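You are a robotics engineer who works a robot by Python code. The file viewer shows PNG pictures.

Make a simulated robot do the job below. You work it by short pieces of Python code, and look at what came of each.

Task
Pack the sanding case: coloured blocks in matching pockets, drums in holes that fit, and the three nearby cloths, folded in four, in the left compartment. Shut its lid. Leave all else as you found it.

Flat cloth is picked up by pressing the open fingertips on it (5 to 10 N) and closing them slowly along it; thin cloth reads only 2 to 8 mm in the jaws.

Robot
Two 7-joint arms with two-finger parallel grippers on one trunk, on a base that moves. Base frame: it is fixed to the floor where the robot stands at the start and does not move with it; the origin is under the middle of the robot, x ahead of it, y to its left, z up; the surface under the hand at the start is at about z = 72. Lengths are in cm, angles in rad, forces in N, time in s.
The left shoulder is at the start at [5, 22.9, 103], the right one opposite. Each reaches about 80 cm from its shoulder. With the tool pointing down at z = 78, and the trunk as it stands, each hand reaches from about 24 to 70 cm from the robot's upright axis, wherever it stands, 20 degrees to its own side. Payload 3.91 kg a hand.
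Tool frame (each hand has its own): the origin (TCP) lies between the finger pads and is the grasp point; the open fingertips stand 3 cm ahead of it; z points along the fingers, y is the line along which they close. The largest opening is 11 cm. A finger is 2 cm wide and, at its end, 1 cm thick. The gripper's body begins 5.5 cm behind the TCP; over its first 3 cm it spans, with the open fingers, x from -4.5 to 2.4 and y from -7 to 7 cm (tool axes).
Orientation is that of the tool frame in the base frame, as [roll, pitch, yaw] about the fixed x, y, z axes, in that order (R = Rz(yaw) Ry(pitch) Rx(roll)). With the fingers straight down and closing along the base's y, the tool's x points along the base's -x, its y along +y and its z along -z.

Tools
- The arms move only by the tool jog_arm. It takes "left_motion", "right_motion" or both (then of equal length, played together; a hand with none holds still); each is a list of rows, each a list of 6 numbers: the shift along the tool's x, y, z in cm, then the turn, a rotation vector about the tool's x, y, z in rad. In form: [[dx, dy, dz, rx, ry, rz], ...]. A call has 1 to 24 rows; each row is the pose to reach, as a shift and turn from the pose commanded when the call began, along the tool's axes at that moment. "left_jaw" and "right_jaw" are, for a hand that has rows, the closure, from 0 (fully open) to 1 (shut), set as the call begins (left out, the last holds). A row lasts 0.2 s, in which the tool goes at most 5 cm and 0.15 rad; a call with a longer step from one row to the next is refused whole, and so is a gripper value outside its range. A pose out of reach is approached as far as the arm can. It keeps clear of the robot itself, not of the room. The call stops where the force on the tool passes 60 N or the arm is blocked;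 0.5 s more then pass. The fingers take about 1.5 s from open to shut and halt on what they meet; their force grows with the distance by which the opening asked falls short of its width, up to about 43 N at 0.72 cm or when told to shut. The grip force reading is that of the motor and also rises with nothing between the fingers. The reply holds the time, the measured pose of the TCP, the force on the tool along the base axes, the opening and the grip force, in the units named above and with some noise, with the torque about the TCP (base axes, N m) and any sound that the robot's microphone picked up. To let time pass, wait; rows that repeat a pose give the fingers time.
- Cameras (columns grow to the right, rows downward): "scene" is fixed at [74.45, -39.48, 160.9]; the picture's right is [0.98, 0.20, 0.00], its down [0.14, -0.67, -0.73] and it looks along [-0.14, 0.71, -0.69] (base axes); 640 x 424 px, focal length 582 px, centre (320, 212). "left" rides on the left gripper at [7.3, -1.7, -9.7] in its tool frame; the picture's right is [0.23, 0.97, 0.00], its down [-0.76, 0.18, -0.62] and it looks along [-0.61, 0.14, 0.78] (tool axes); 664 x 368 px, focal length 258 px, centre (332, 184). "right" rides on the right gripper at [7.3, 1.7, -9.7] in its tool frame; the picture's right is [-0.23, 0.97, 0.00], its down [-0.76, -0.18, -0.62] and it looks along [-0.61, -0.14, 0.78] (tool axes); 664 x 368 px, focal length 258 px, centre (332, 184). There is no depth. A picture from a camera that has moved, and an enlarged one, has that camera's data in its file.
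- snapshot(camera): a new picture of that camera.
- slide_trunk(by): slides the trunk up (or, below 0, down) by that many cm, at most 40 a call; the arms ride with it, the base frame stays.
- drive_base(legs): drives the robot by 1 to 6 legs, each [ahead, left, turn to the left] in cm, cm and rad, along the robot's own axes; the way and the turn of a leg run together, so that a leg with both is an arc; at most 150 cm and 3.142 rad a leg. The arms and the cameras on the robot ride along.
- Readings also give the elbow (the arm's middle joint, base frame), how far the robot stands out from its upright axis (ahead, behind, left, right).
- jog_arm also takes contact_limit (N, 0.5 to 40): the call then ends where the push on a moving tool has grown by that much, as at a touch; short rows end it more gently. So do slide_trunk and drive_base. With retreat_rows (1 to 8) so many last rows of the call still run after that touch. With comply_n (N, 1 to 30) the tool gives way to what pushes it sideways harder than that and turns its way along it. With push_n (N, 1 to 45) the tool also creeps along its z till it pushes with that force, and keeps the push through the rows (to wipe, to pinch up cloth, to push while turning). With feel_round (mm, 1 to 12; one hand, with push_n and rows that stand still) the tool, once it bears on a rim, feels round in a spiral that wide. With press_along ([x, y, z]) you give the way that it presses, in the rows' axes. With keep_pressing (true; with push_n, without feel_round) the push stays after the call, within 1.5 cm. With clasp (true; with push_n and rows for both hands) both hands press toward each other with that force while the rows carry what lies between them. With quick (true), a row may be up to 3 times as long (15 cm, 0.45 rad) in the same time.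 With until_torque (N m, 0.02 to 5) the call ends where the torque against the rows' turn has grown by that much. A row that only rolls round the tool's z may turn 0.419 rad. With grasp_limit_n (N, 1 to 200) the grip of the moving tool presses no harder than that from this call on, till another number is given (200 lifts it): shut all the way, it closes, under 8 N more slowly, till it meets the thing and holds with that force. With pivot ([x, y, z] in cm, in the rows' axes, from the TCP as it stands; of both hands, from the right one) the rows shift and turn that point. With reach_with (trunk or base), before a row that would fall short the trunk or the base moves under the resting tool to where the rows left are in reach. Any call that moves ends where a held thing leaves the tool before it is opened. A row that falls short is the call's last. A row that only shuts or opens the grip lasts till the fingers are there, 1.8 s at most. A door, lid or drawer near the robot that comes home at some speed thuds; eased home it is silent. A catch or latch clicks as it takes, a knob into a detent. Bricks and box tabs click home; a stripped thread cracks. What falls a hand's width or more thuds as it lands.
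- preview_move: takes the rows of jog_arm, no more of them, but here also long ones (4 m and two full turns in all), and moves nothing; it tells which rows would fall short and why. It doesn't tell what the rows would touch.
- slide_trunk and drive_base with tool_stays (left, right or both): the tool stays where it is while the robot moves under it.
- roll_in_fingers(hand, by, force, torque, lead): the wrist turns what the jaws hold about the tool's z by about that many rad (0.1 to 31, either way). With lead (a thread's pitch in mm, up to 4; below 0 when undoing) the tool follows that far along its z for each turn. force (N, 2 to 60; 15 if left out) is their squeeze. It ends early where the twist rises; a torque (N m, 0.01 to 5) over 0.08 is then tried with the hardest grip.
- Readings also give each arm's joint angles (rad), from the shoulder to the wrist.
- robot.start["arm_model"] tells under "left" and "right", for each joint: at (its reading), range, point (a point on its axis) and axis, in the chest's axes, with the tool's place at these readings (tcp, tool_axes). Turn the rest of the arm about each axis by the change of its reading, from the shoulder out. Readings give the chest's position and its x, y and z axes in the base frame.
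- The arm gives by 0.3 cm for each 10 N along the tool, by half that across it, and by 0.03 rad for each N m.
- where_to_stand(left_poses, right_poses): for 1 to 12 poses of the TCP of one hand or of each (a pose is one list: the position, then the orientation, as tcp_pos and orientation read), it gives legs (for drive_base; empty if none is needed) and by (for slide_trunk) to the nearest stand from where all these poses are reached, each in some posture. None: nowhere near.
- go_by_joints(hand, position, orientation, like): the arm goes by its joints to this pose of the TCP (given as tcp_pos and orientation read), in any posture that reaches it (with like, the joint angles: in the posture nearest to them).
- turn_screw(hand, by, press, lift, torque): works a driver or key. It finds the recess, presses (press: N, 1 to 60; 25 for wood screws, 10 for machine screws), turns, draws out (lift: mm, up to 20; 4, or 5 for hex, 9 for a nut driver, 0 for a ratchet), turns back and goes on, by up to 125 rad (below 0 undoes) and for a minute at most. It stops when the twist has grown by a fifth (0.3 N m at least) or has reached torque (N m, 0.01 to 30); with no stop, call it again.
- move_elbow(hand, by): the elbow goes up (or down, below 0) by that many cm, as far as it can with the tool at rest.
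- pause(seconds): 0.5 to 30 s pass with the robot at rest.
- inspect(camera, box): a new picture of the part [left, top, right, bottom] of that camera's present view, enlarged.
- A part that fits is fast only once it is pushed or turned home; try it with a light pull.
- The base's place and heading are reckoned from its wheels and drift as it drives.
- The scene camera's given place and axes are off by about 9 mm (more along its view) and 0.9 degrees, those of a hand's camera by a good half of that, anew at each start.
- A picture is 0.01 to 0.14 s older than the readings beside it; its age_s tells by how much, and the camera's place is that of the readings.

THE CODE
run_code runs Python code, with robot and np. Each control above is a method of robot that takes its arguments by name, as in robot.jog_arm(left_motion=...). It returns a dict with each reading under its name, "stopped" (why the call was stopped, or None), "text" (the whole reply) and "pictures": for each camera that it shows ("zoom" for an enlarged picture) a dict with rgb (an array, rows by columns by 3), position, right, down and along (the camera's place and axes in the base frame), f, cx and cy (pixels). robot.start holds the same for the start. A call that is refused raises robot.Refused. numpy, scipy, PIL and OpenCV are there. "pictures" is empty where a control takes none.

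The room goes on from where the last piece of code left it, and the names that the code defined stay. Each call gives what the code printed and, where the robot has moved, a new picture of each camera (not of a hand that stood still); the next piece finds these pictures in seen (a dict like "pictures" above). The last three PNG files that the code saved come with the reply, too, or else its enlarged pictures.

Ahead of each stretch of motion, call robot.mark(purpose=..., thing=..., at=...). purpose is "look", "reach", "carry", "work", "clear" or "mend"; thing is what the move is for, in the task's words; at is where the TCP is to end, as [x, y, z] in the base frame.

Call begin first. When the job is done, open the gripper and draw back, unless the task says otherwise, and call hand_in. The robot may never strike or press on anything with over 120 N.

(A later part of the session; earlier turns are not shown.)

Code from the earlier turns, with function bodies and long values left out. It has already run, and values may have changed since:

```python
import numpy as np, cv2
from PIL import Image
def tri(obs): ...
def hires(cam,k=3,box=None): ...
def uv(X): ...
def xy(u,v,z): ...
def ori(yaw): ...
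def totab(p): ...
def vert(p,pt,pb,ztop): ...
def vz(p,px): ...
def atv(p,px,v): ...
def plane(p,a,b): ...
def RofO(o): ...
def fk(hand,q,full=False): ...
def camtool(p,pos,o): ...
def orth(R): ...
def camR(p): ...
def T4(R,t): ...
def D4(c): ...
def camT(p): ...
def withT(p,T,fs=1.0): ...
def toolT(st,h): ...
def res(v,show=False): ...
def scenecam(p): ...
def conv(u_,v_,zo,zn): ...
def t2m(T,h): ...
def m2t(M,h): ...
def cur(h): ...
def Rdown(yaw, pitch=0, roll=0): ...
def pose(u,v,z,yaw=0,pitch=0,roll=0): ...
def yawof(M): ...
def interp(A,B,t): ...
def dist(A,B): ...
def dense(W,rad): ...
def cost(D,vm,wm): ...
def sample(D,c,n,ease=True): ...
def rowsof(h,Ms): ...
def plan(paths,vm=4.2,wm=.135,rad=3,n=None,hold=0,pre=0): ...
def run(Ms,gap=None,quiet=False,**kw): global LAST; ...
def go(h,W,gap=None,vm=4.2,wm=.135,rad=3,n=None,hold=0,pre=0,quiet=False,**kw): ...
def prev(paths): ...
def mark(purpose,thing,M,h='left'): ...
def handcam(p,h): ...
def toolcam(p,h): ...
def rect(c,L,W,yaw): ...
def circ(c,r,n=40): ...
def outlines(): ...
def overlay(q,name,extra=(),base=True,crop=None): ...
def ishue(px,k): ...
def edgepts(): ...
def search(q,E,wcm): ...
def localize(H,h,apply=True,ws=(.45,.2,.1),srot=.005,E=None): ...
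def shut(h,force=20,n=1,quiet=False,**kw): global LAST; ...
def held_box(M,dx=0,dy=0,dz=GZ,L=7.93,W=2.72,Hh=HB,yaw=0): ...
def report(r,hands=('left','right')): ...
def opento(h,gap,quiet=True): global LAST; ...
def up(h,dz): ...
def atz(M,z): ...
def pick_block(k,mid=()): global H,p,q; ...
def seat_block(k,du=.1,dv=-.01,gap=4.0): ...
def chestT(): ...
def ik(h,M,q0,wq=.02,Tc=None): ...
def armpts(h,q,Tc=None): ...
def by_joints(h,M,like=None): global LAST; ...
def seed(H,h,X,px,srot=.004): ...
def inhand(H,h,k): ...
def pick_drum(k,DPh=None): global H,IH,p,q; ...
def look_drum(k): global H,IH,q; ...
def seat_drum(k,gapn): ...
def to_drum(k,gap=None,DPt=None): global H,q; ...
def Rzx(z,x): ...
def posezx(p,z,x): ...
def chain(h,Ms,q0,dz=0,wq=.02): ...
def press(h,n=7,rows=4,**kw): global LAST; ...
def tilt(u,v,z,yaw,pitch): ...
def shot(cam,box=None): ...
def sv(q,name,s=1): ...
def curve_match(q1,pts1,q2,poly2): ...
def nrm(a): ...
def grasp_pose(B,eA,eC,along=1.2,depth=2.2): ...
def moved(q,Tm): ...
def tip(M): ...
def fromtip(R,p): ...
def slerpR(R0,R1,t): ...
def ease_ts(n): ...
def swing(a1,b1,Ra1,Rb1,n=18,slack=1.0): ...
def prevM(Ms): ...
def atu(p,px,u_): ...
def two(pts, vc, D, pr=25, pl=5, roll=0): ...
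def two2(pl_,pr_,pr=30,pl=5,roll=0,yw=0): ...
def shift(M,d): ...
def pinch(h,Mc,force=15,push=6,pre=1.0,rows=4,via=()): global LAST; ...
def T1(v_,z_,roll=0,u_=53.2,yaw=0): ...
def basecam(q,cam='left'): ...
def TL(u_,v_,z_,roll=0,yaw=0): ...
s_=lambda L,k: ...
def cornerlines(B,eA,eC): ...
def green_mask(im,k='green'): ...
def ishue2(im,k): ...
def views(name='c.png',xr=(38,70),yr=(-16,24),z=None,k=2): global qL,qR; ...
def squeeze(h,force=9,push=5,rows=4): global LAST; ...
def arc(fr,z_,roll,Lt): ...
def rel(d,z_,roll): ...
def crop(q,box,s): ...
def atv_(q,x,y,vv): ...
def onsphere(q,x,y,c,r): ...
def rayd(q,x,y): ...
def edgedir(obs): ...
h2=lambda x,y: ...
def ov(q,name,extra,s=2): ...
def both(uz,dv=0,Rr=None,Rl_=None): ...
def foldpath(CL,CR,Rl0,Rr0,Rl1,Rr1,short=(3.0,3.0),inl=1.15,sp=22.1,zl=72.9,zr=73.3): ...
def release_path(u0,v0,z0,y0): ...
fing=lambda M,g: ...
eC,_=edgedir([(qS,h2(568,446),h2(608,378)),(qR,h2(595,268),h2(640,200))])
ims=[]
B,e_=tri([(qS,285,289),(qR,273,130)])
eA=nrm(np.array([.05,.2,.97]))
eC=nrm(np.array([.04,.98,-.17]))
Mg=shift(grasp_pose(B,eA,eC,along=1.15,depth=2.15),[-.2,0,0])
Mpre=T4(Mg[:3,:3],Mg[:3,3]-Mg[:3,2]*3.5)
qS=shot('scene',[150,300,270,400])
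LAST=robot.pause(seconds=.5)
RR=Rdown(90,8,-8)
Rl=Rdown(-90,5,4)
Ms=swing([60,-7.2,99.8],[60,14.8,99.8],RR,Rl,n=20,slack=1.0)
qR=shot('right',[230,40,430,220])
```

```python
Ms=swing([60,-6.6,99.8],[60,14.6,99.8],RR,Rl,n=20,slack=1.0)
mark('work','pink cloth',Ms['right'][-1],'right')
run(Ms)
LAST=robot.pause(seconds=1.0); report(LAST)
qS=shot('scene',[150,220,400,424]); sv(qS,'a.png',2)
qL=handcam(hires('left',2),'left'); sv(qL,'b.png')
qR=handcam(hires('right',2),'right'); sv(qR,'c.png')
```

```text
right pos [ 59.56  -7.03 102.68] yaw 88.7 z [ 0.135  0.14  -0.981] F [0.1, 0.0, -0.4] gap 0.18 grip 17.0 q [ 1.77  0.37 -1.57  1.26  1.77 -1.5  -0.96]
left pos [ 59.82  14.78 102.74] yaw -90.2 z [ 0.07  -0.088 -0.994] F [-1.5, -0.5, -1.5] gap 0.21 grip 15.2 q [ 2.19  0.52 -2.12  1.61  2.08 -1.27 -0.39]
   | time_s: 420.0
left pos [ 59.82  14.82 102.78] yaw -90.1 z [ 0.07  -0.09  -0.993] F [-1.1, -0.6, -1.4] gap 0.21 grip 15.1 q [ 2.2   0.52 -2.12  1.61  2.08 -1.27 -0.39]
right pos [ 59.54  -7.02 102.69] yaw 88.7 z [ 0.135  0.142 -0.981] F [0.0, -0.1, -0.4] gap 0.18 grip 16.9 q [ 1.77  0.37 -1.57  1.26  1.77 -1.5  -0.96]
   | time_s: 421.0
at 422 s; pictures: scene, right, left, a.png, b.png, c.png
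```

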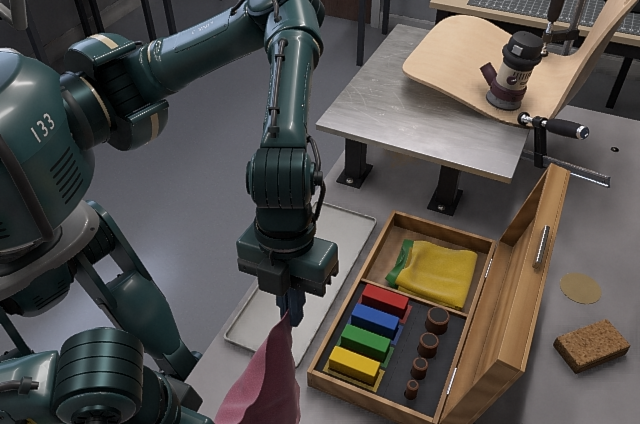

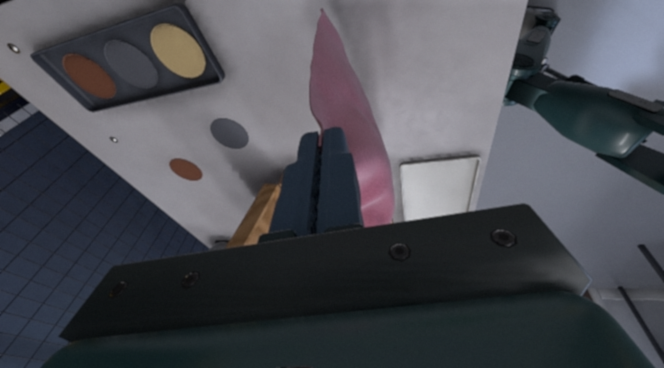

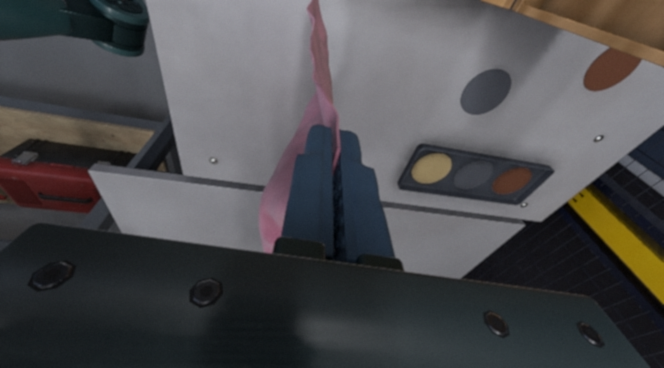

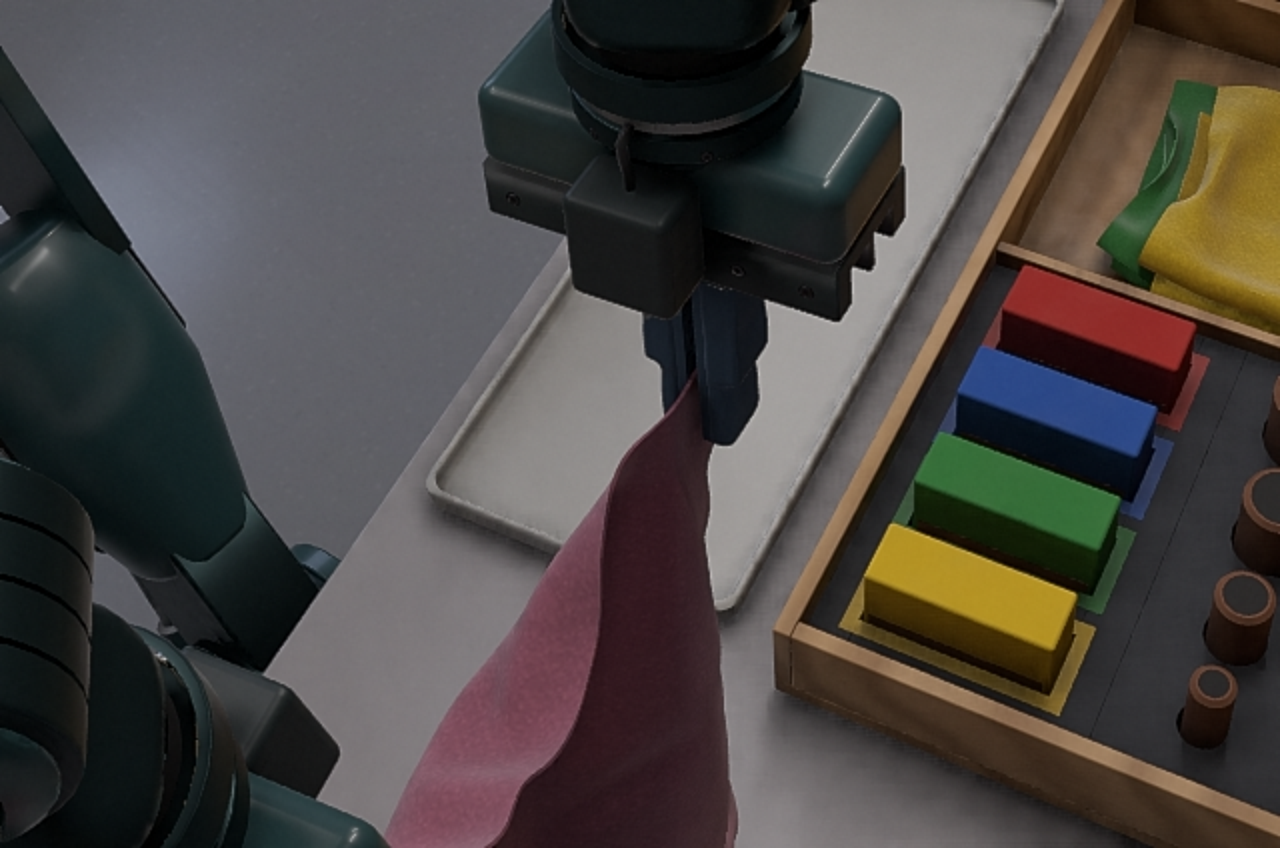

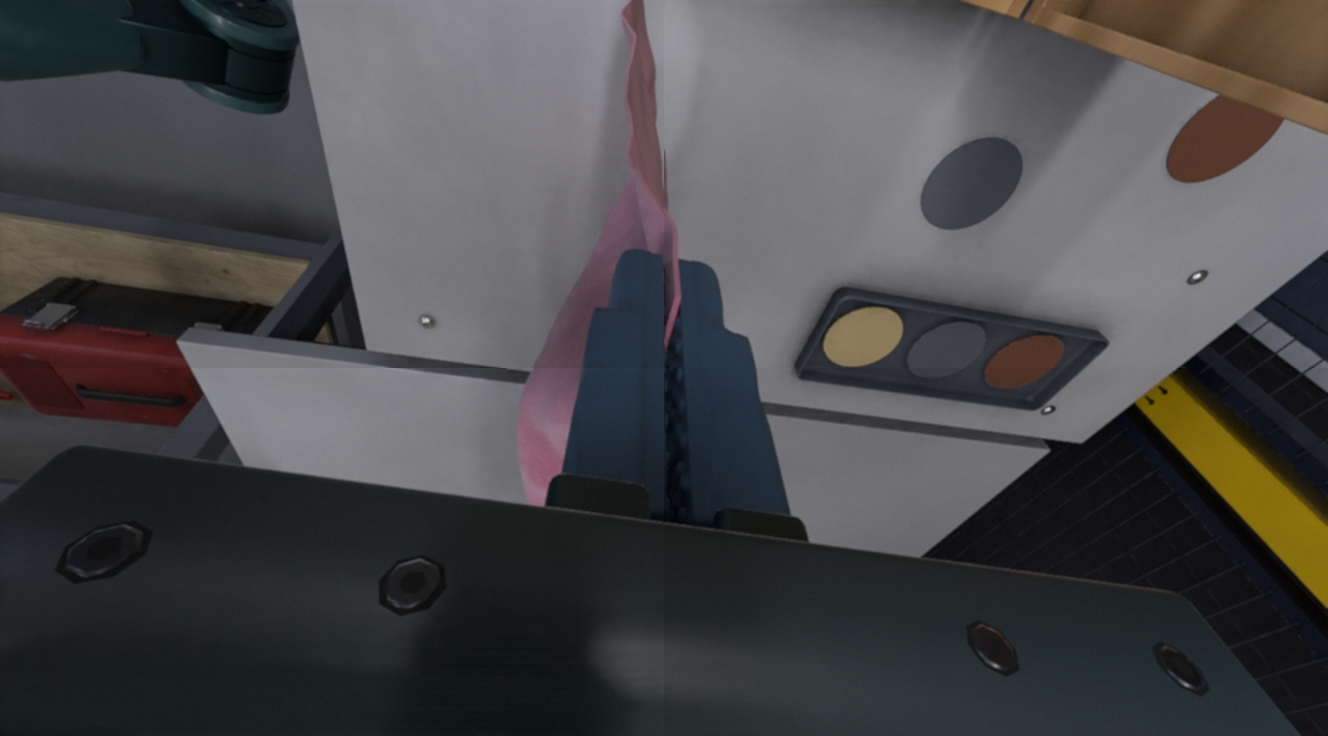

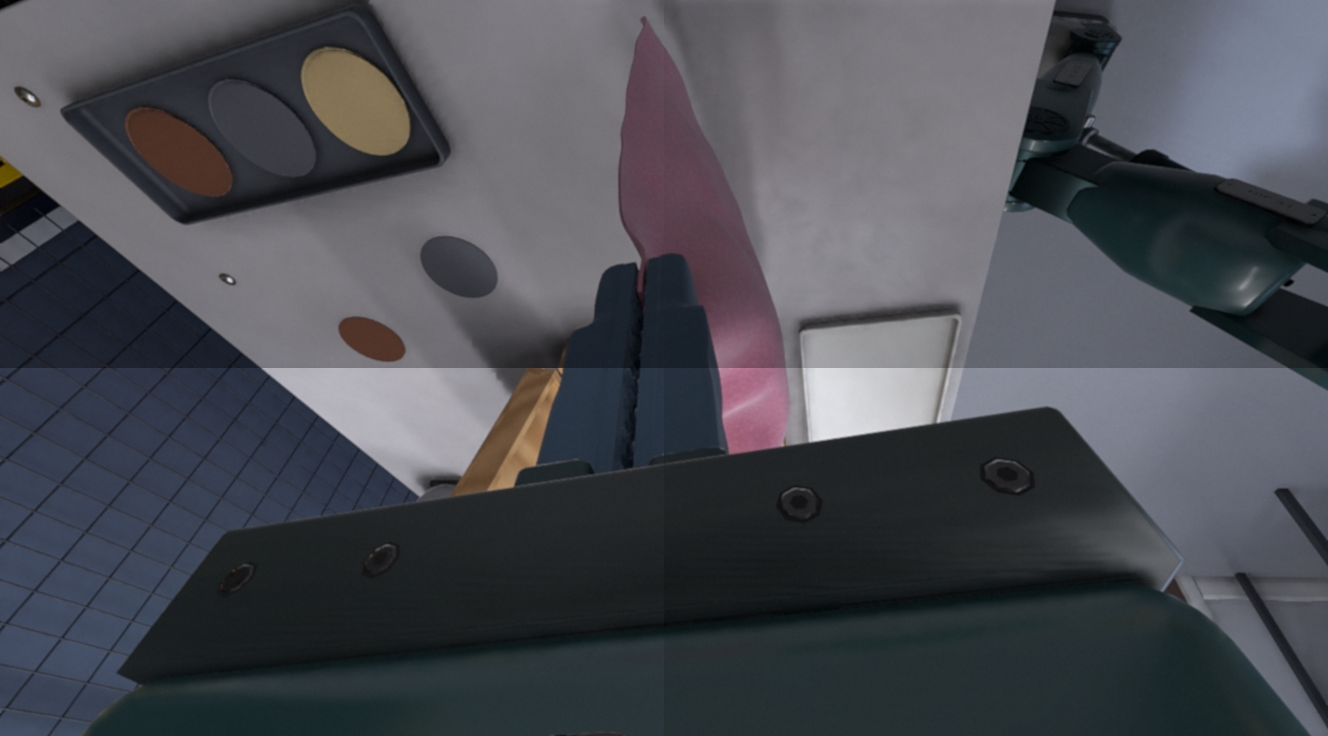

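```python
def both(uz,vr=-7.8,vl=15.2):
    return {'right':[fromtip(RR,[u_,vr,z_]) for u_,z_ in uz],'left':[fromtip(Rl,[u_,vl,z_]) for u_,z_ in uz]}
Wb=both([(62,98.0)])
run(plan(Wb,vm=1.0,wm=.1,hold=2))
qS=shot('scene',[150,220,400,424]); sv(qS,'a.png',2)
qL=handcam(hires('left',2),'left'); sv(qL,'b.png')
qR=handcam(hires('right',2),'right'); sv(qR,'c.png')
```

```text
right pos [ 61.6   -8.27 100.91] yaw 88.8 z [ 0.138  0.133 -0.981] F [0.2, -0.2, -0.6] gap 0.18 grip 17.4 q [ 1.73  0.33 -1.58  1.15  1.74 -1.49 -1.04]
left pos [ 61.81  15.51 101.01] yaw -89.6 z [ 0.066 -0.08  -0.995] F [-1.1, -0.9, -1.5] gap 0.21 grip 15.8 q [ 2.14  0.52 -2.14  1.55  2.05 -1.26 -0.43]
   | time_s: 423.6
at 425 s; pictures: scene, right, left, a.png, b.png, c.png
```

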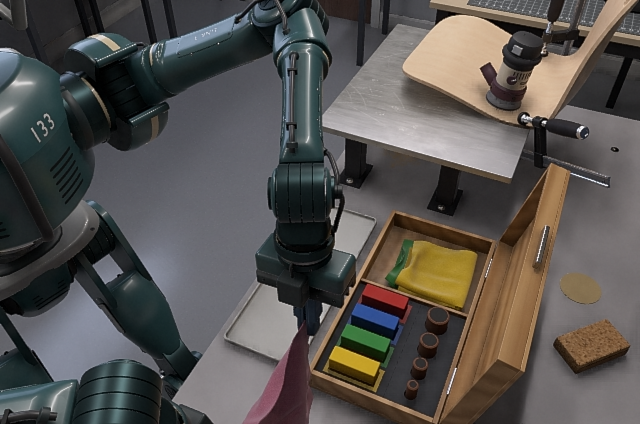

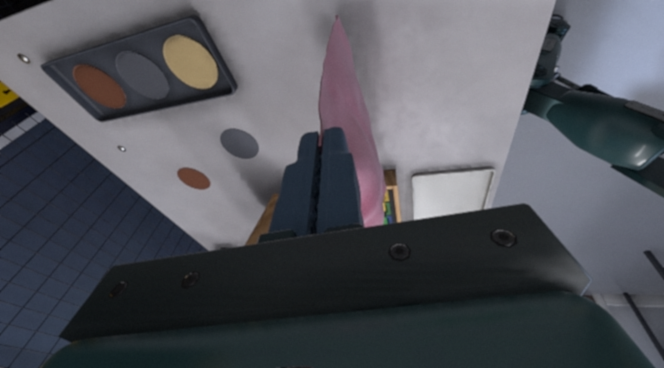

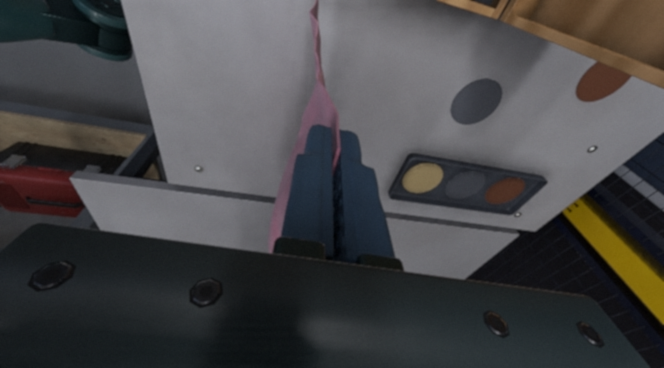

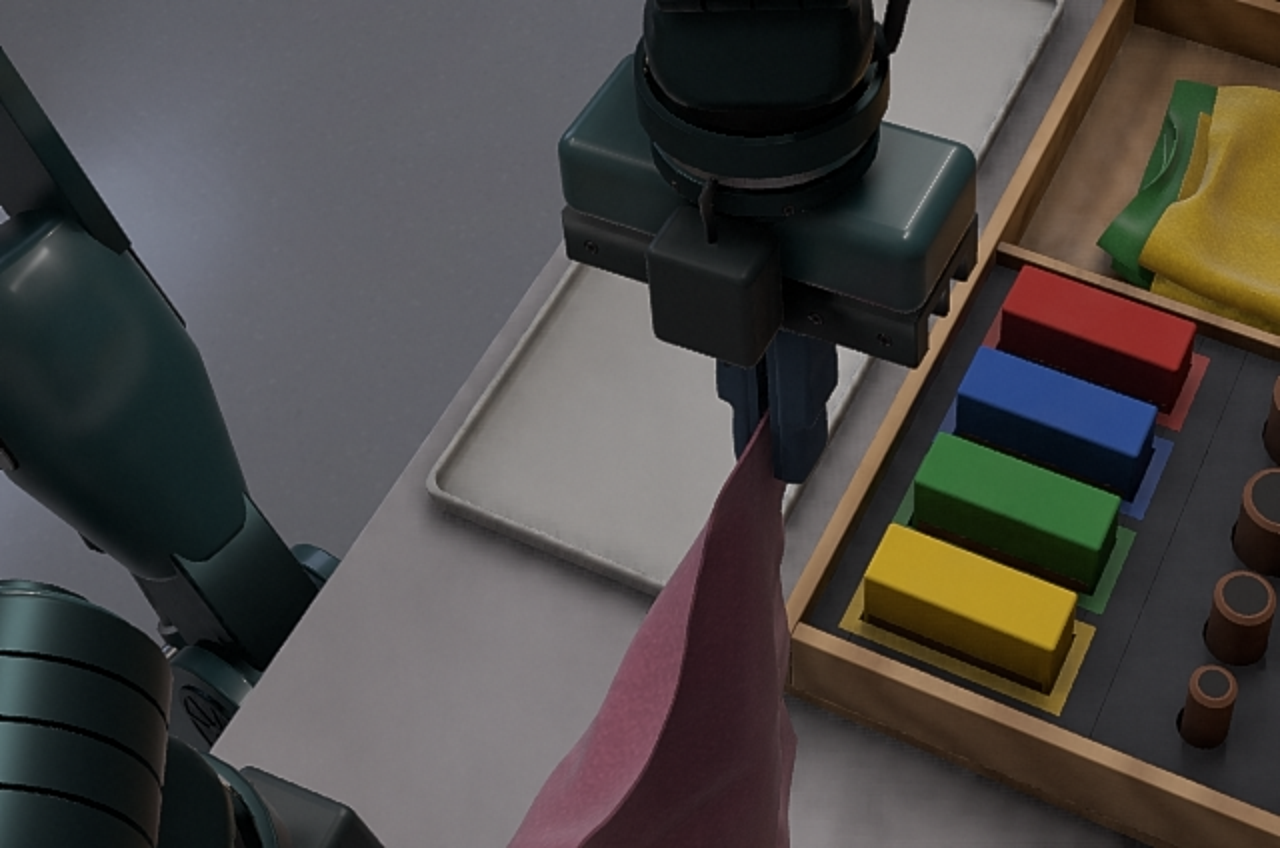

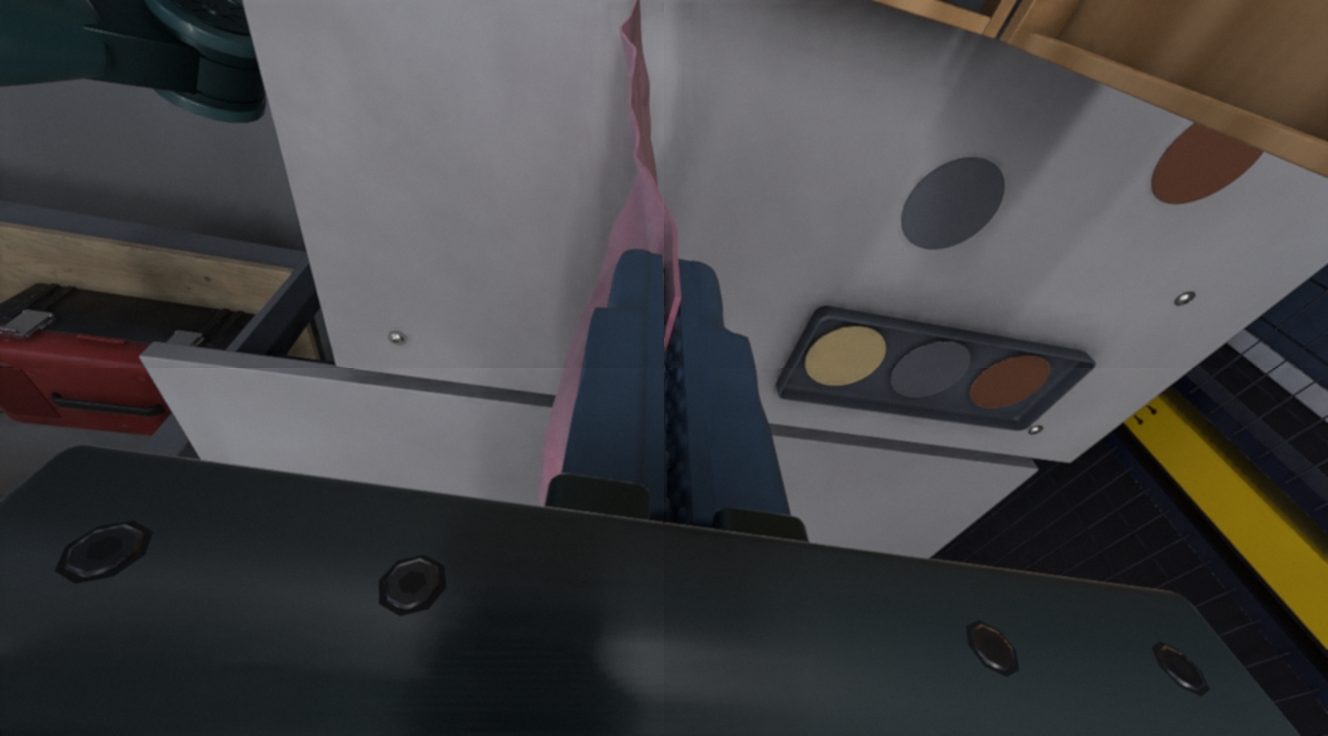

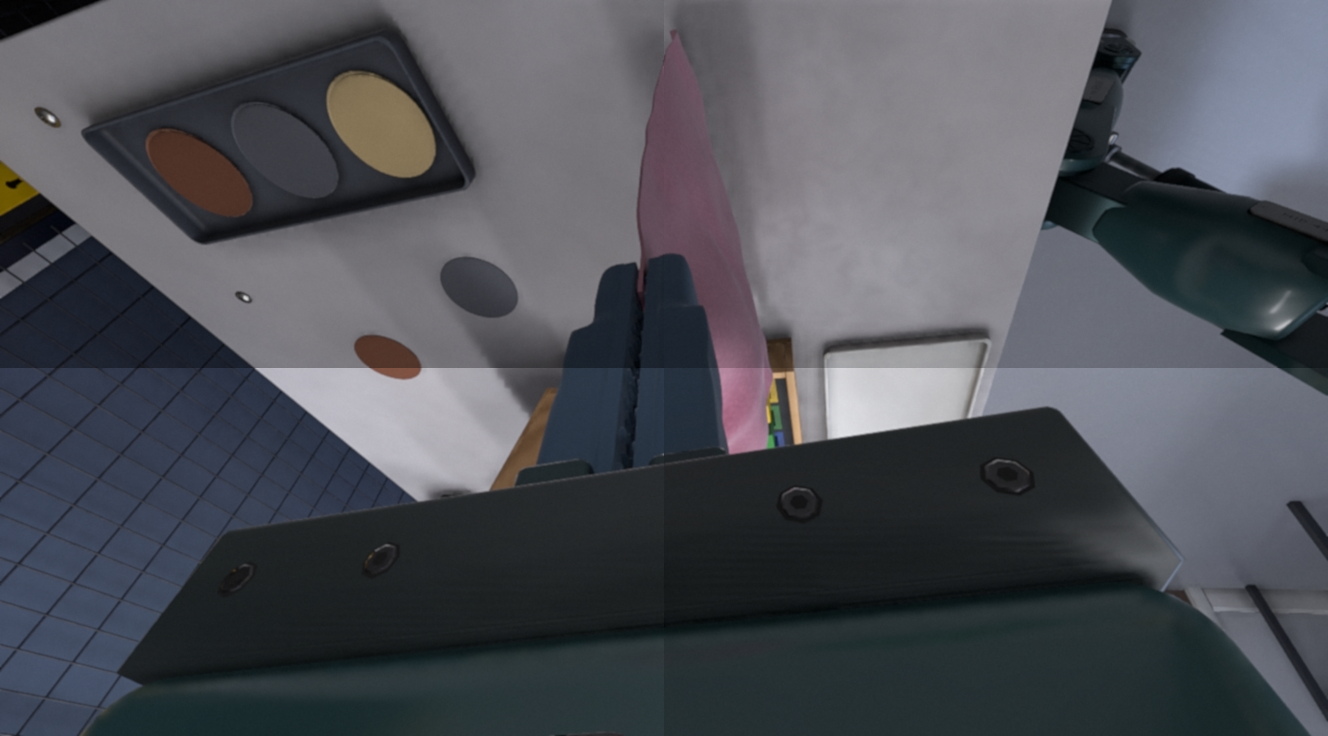

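```python
Wb=both([(61.8,96.2),(59.8,94.8),(55,93.7),(43.5,84.2)],vr=-8.1,vl=15.4)
Ms=plan(Wb,vm=2.0,wm=.1,rad=1.5); print(len(Ms['left']))
mark('work','pink cloth',Wb['left'][-1],'left')
run(Ms)
views('c.png',xr=(38,66),yr=(-16,24))
sv(qL,'a.png'); sv(qR,'b.png')
```

```text
14
right pos [43.11 -8.45 87.1 ] yaw 89.0 z [ 0.139  0.139 -0.98 ] F [0.2, 0.0, -0.2] gap 0.18 grip 17.5 q [ 1.57  0.81 -1.77  2.06  1.44 -1.2  -0.6 ]
left pos [43.25 15.56 87.14] yaw -89.7 z [ 0.071 -0.091 -0.993] F [-1.3, -0.7, -1.3] gap 0.21 grip 15.4 q [ 1.99  0.51 -2.21  2.24  1.52 -0.96  0.39]
   | time_s: 428.1
at 428 s; pictures: scene, right, left, c.png, a.png, b.png
```

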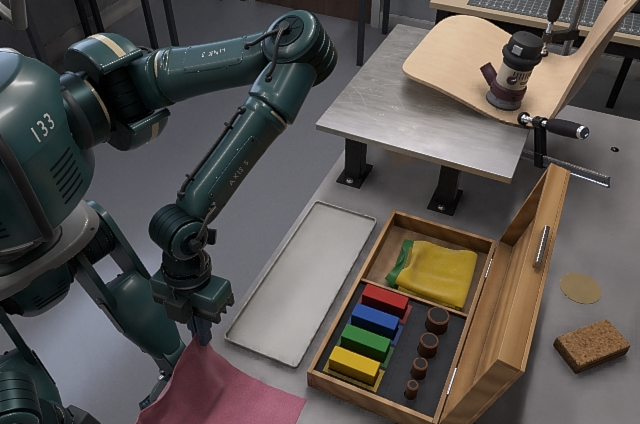

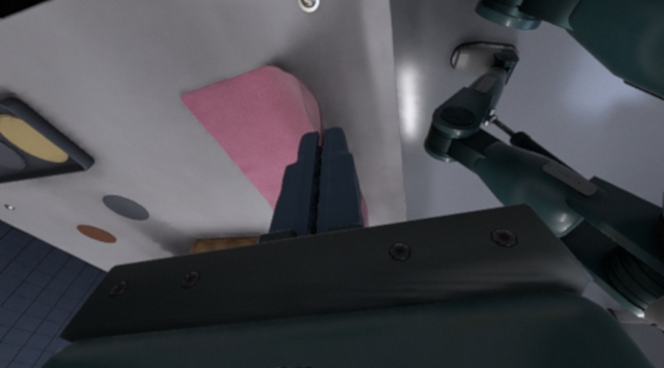

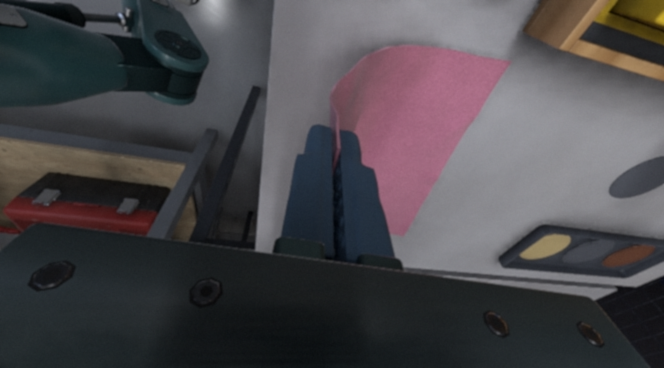

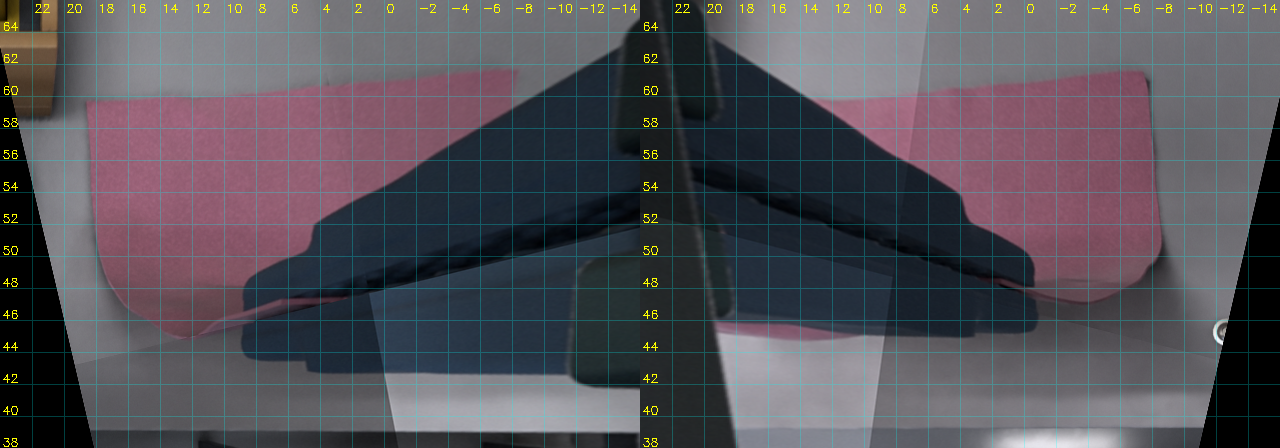

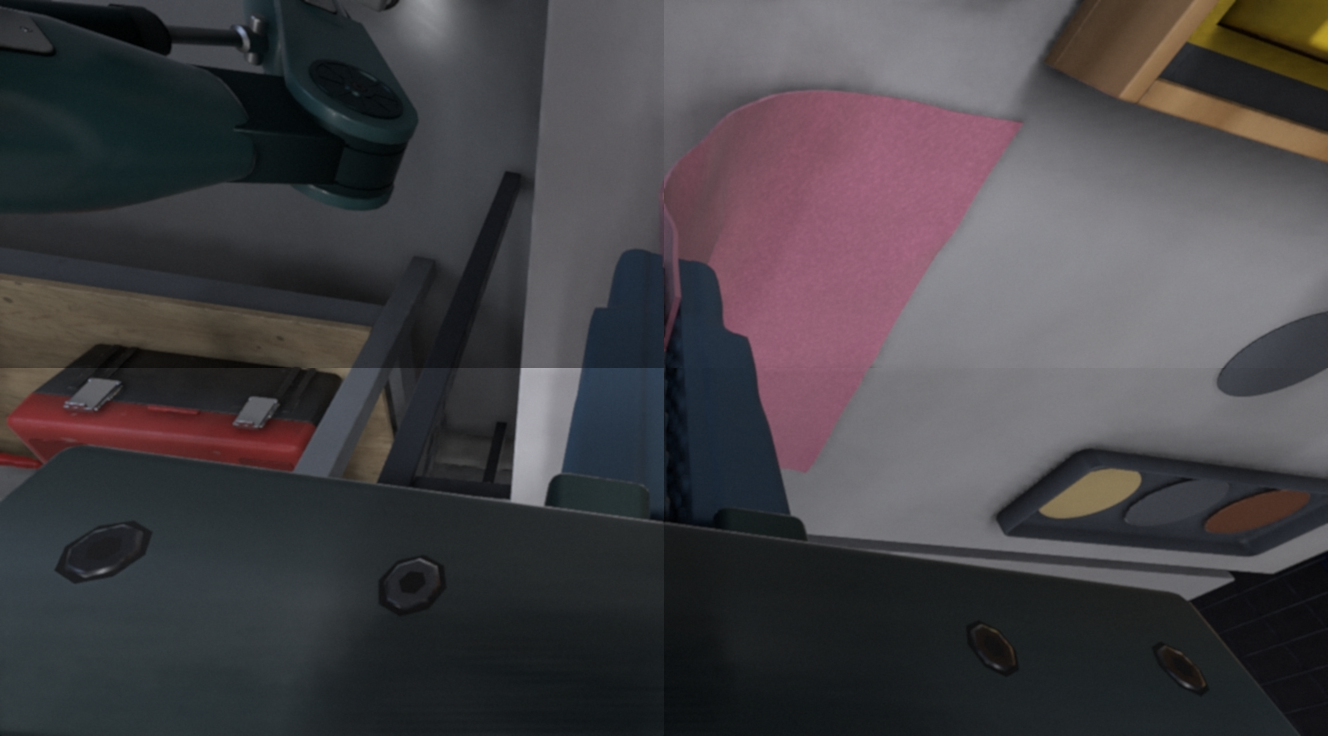

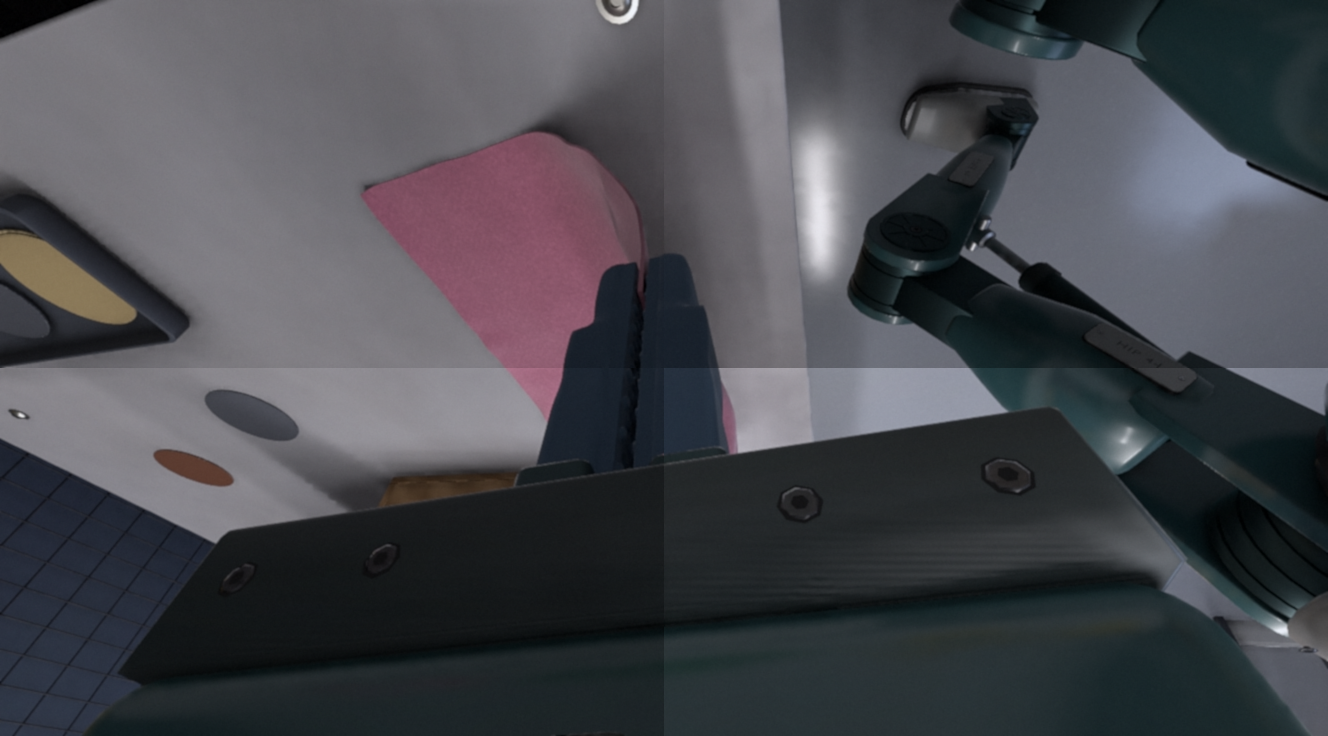

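```python
Wf=foldpath((59.7,18.6),(61.6,-8.0),Rl,RR,Rdown(-86,4,-15),Rdown(94,5,8),short=(3.4,3.4),inl=1.45,sp=23.7,zl=72.9,zr=72.9)
chain('right',Wf['right'],LAST['right_joint angles']);chain('left',Wf['left'],LAST['left_joint angles'])
print(tip(Wf['left'][-1]),tip(Wf['right'][-1]))
Ms=plan(Wf,vm=2.0,wm=.1,rad=3); prevM(Ms)
mark('work','pink cloth',Wf['left'][-1],'left')
run(Ms)
views('c.png',xr=(38,66),yr=(-16,24))
sv(qL,'a.png'); sv(qR,'b.png')
```

```text
[48. -8. 85.] q [ 1.53  0.64 -1.76  1.8   1.54 -1.24 -0.75] err 0.00 elbow [ 25. -31. 110.]
   [54. -7. 81.] q [ 1.45  0.41 -1.76  1.38  1.62 -1.3  -0.98] err 0.00 elbow [ 30. -26. 107.]
   [59. -7. 76.] q [ 1.34  0.13 -1.75  0.84  1.67 -1.36 -1.26] err 0.00 elbow [ 34. -18. 104.]
   [47. 16. 85.] q [ 1.9   0.57 -2.21  2.05  1.66 -0.96  0.11] err 0.00 elbow [ 49.  43. 119.]
   [53. 17. 81.] q [ 1.73  0.58 -2.16  1.75  1.83 -1.01 -0.22] err 0.00 elbow [ 50.  43. 115.]
   [57. 17. 76.] q [ 1.54  0.51 -2.11  1.39  1.97 -1.08 -0.5 ] err 0.00 elbow [ 50.  41. 110.]
[56.412 16.911 72.9  ] [58.101 -6.728 72.9  ]
every row is in reach
left pos [57.15 17.24 75.76] yaw -86.6 z [-0.251 -0.081 -0.965] F [-1.2, -0.2, -0.9] gap 0.21 grip 16.0 q [ 1.56  0.5  -2.14  1.4   1.99 -1.06 -0.5 ]
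right pos [58.56 -6.89 75.88] yaw 94.7 z [-0.135  0.074 -0.988] F [0.0, -0.2, -0.3] gap 0.18 grip 17.7 q [ 1.35  0.14 -1.78  0.85  1.68 -1.35 -1.26]
   | time_s: 430.9
at 431 s; pictures: scene, right, left, c.png, a.png, b.png
```

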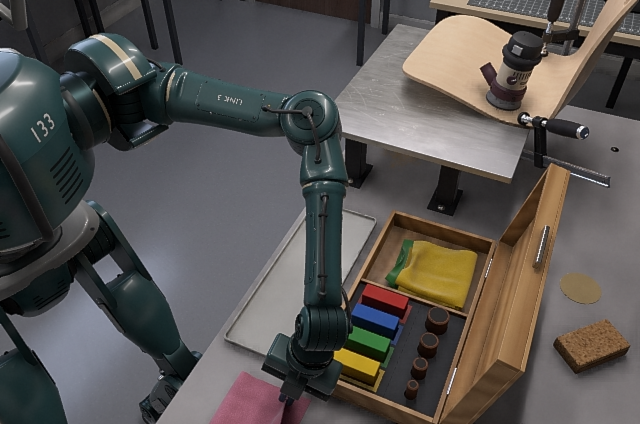

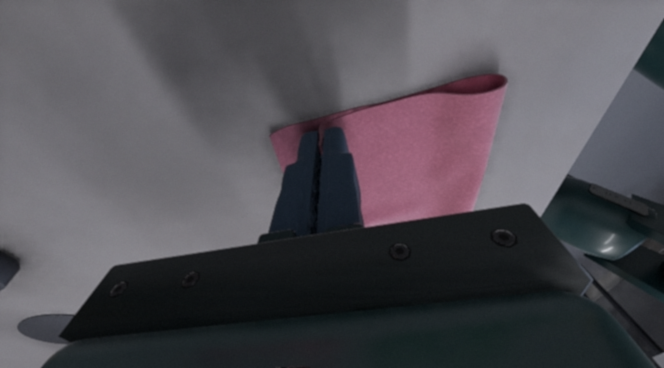

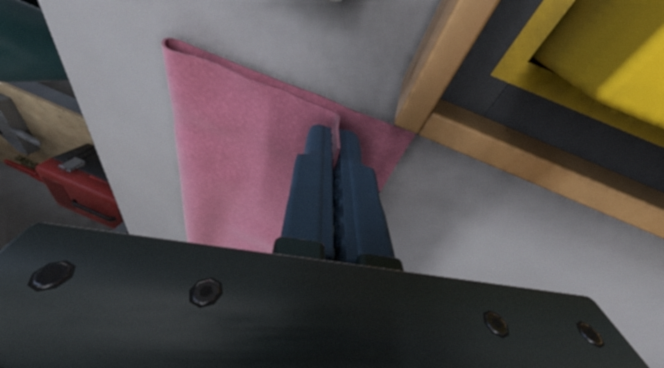

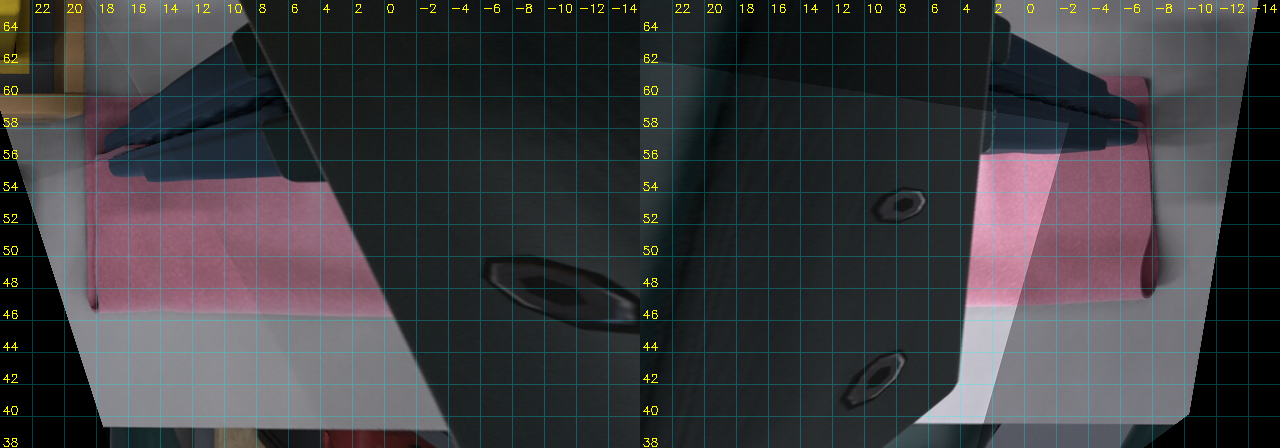

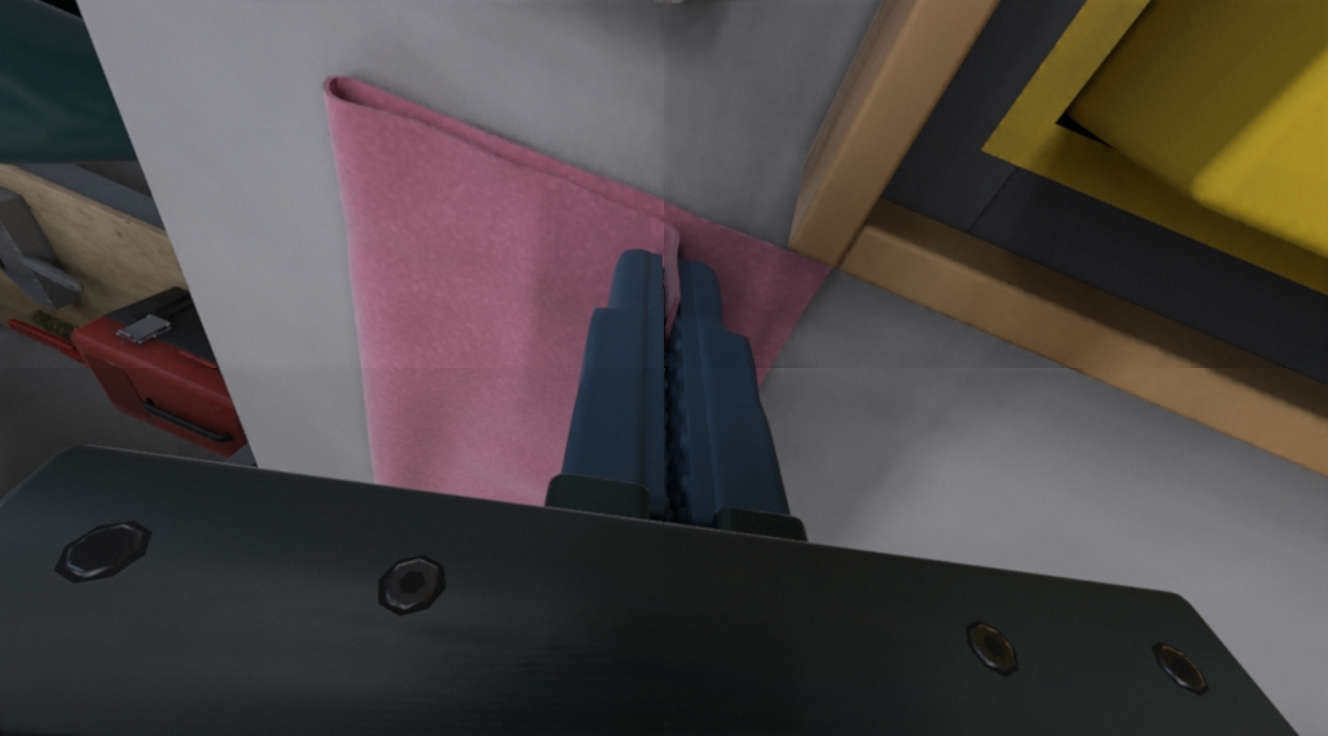

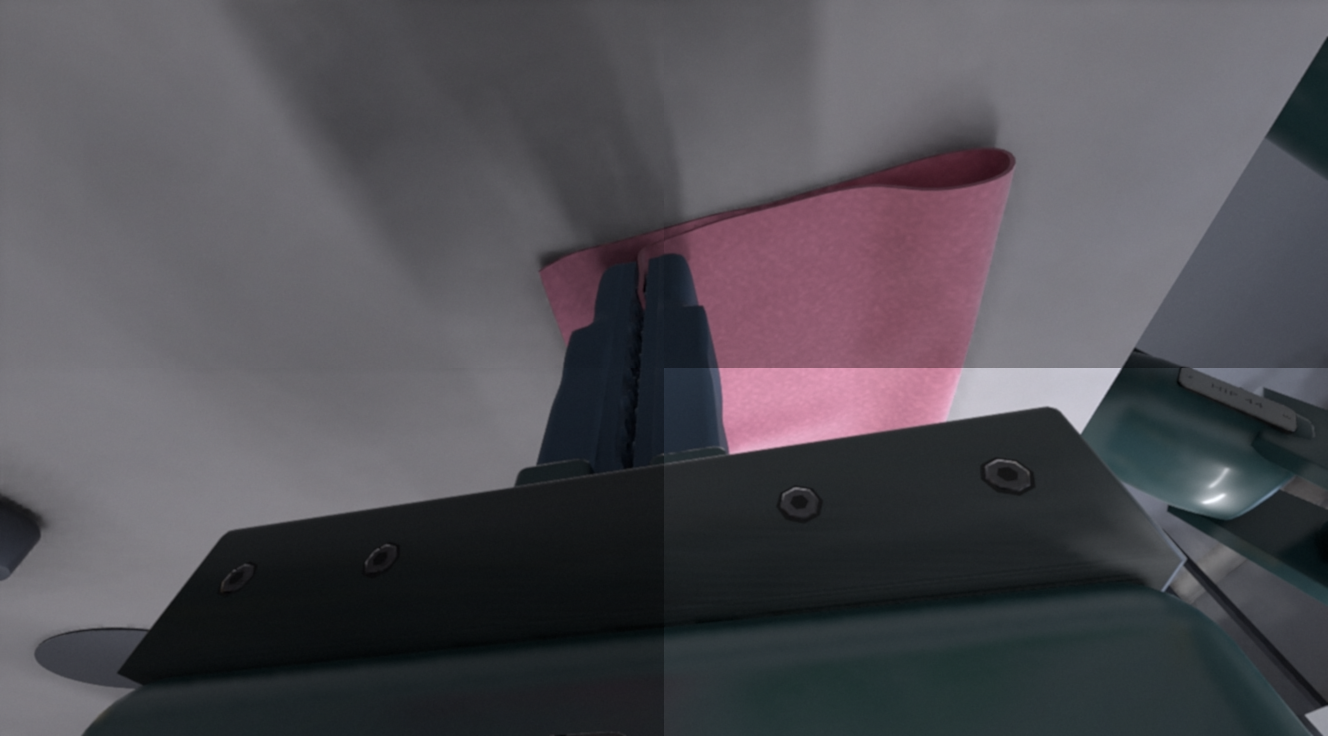

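```python
Ml,Mr=cur('left'),cur('right')
rel_=([0,0,.15],[0,0,.35],[.1,0,.55],[.3,0,.7],[.6,0,1.0],[.9,0,1.6],[1.1,0,2.6],[1.1,0,4.0])
relL=[shift(Ml,d_) for d_ in rel_]; relR=[shift(Mr,[d_[0],0,d_[2]*.9]) for d_ in rel_]
hl=TL(53.2,16.8,79.5,-4,2); hr=pose(46,-14,92,80,10,-5)
DDl=dense([relL[-1],interp(relL[-1],shift(hl,[0,0,2]),.5),hl],2);DDr=dense([relR[-1],shift(relR[-1],[-1,-1,5]),hr],3)
Ms={'left':relL+sample(DDl,cost(DDl,3,.135),14),'right':relR+sample(DDr,cost(DDr,3,.135),14)}
prevM(Ms)
mark('clear','pink cloth',hl,'left')
run(Ms,gap={'left':3.0,'right':4.0})
views('c.png',xr=(38,66),yr=(-16,24))
sv(qL,'a.png'); sv(qR,'b.png')
```

```text
every row is in reach
left pos [53.26 17.1  82.56] yaw 1.8 z [ 0.002 -0.069 -0.998] F [0.1, 0.2, -1.0] gap 2.99 grip 0.2 q [ 1.8   0.6  -2.18  1.87  1.63 -0.99  1.52]
right pos [ 46.02 -14.14  92.14] yaw 79.1 z [ 0.107  0.159 -0.981] F [0.1, -0.2, -0.5] gap 3.98 grip 0.0 q [ 1.64  0.88 -1.68  1.89  1.66 -1.32 -0.7 ]
   | time_s: 435.7
at 436 s; pictures: scene, right, left, c.png, a.png, b.png
```

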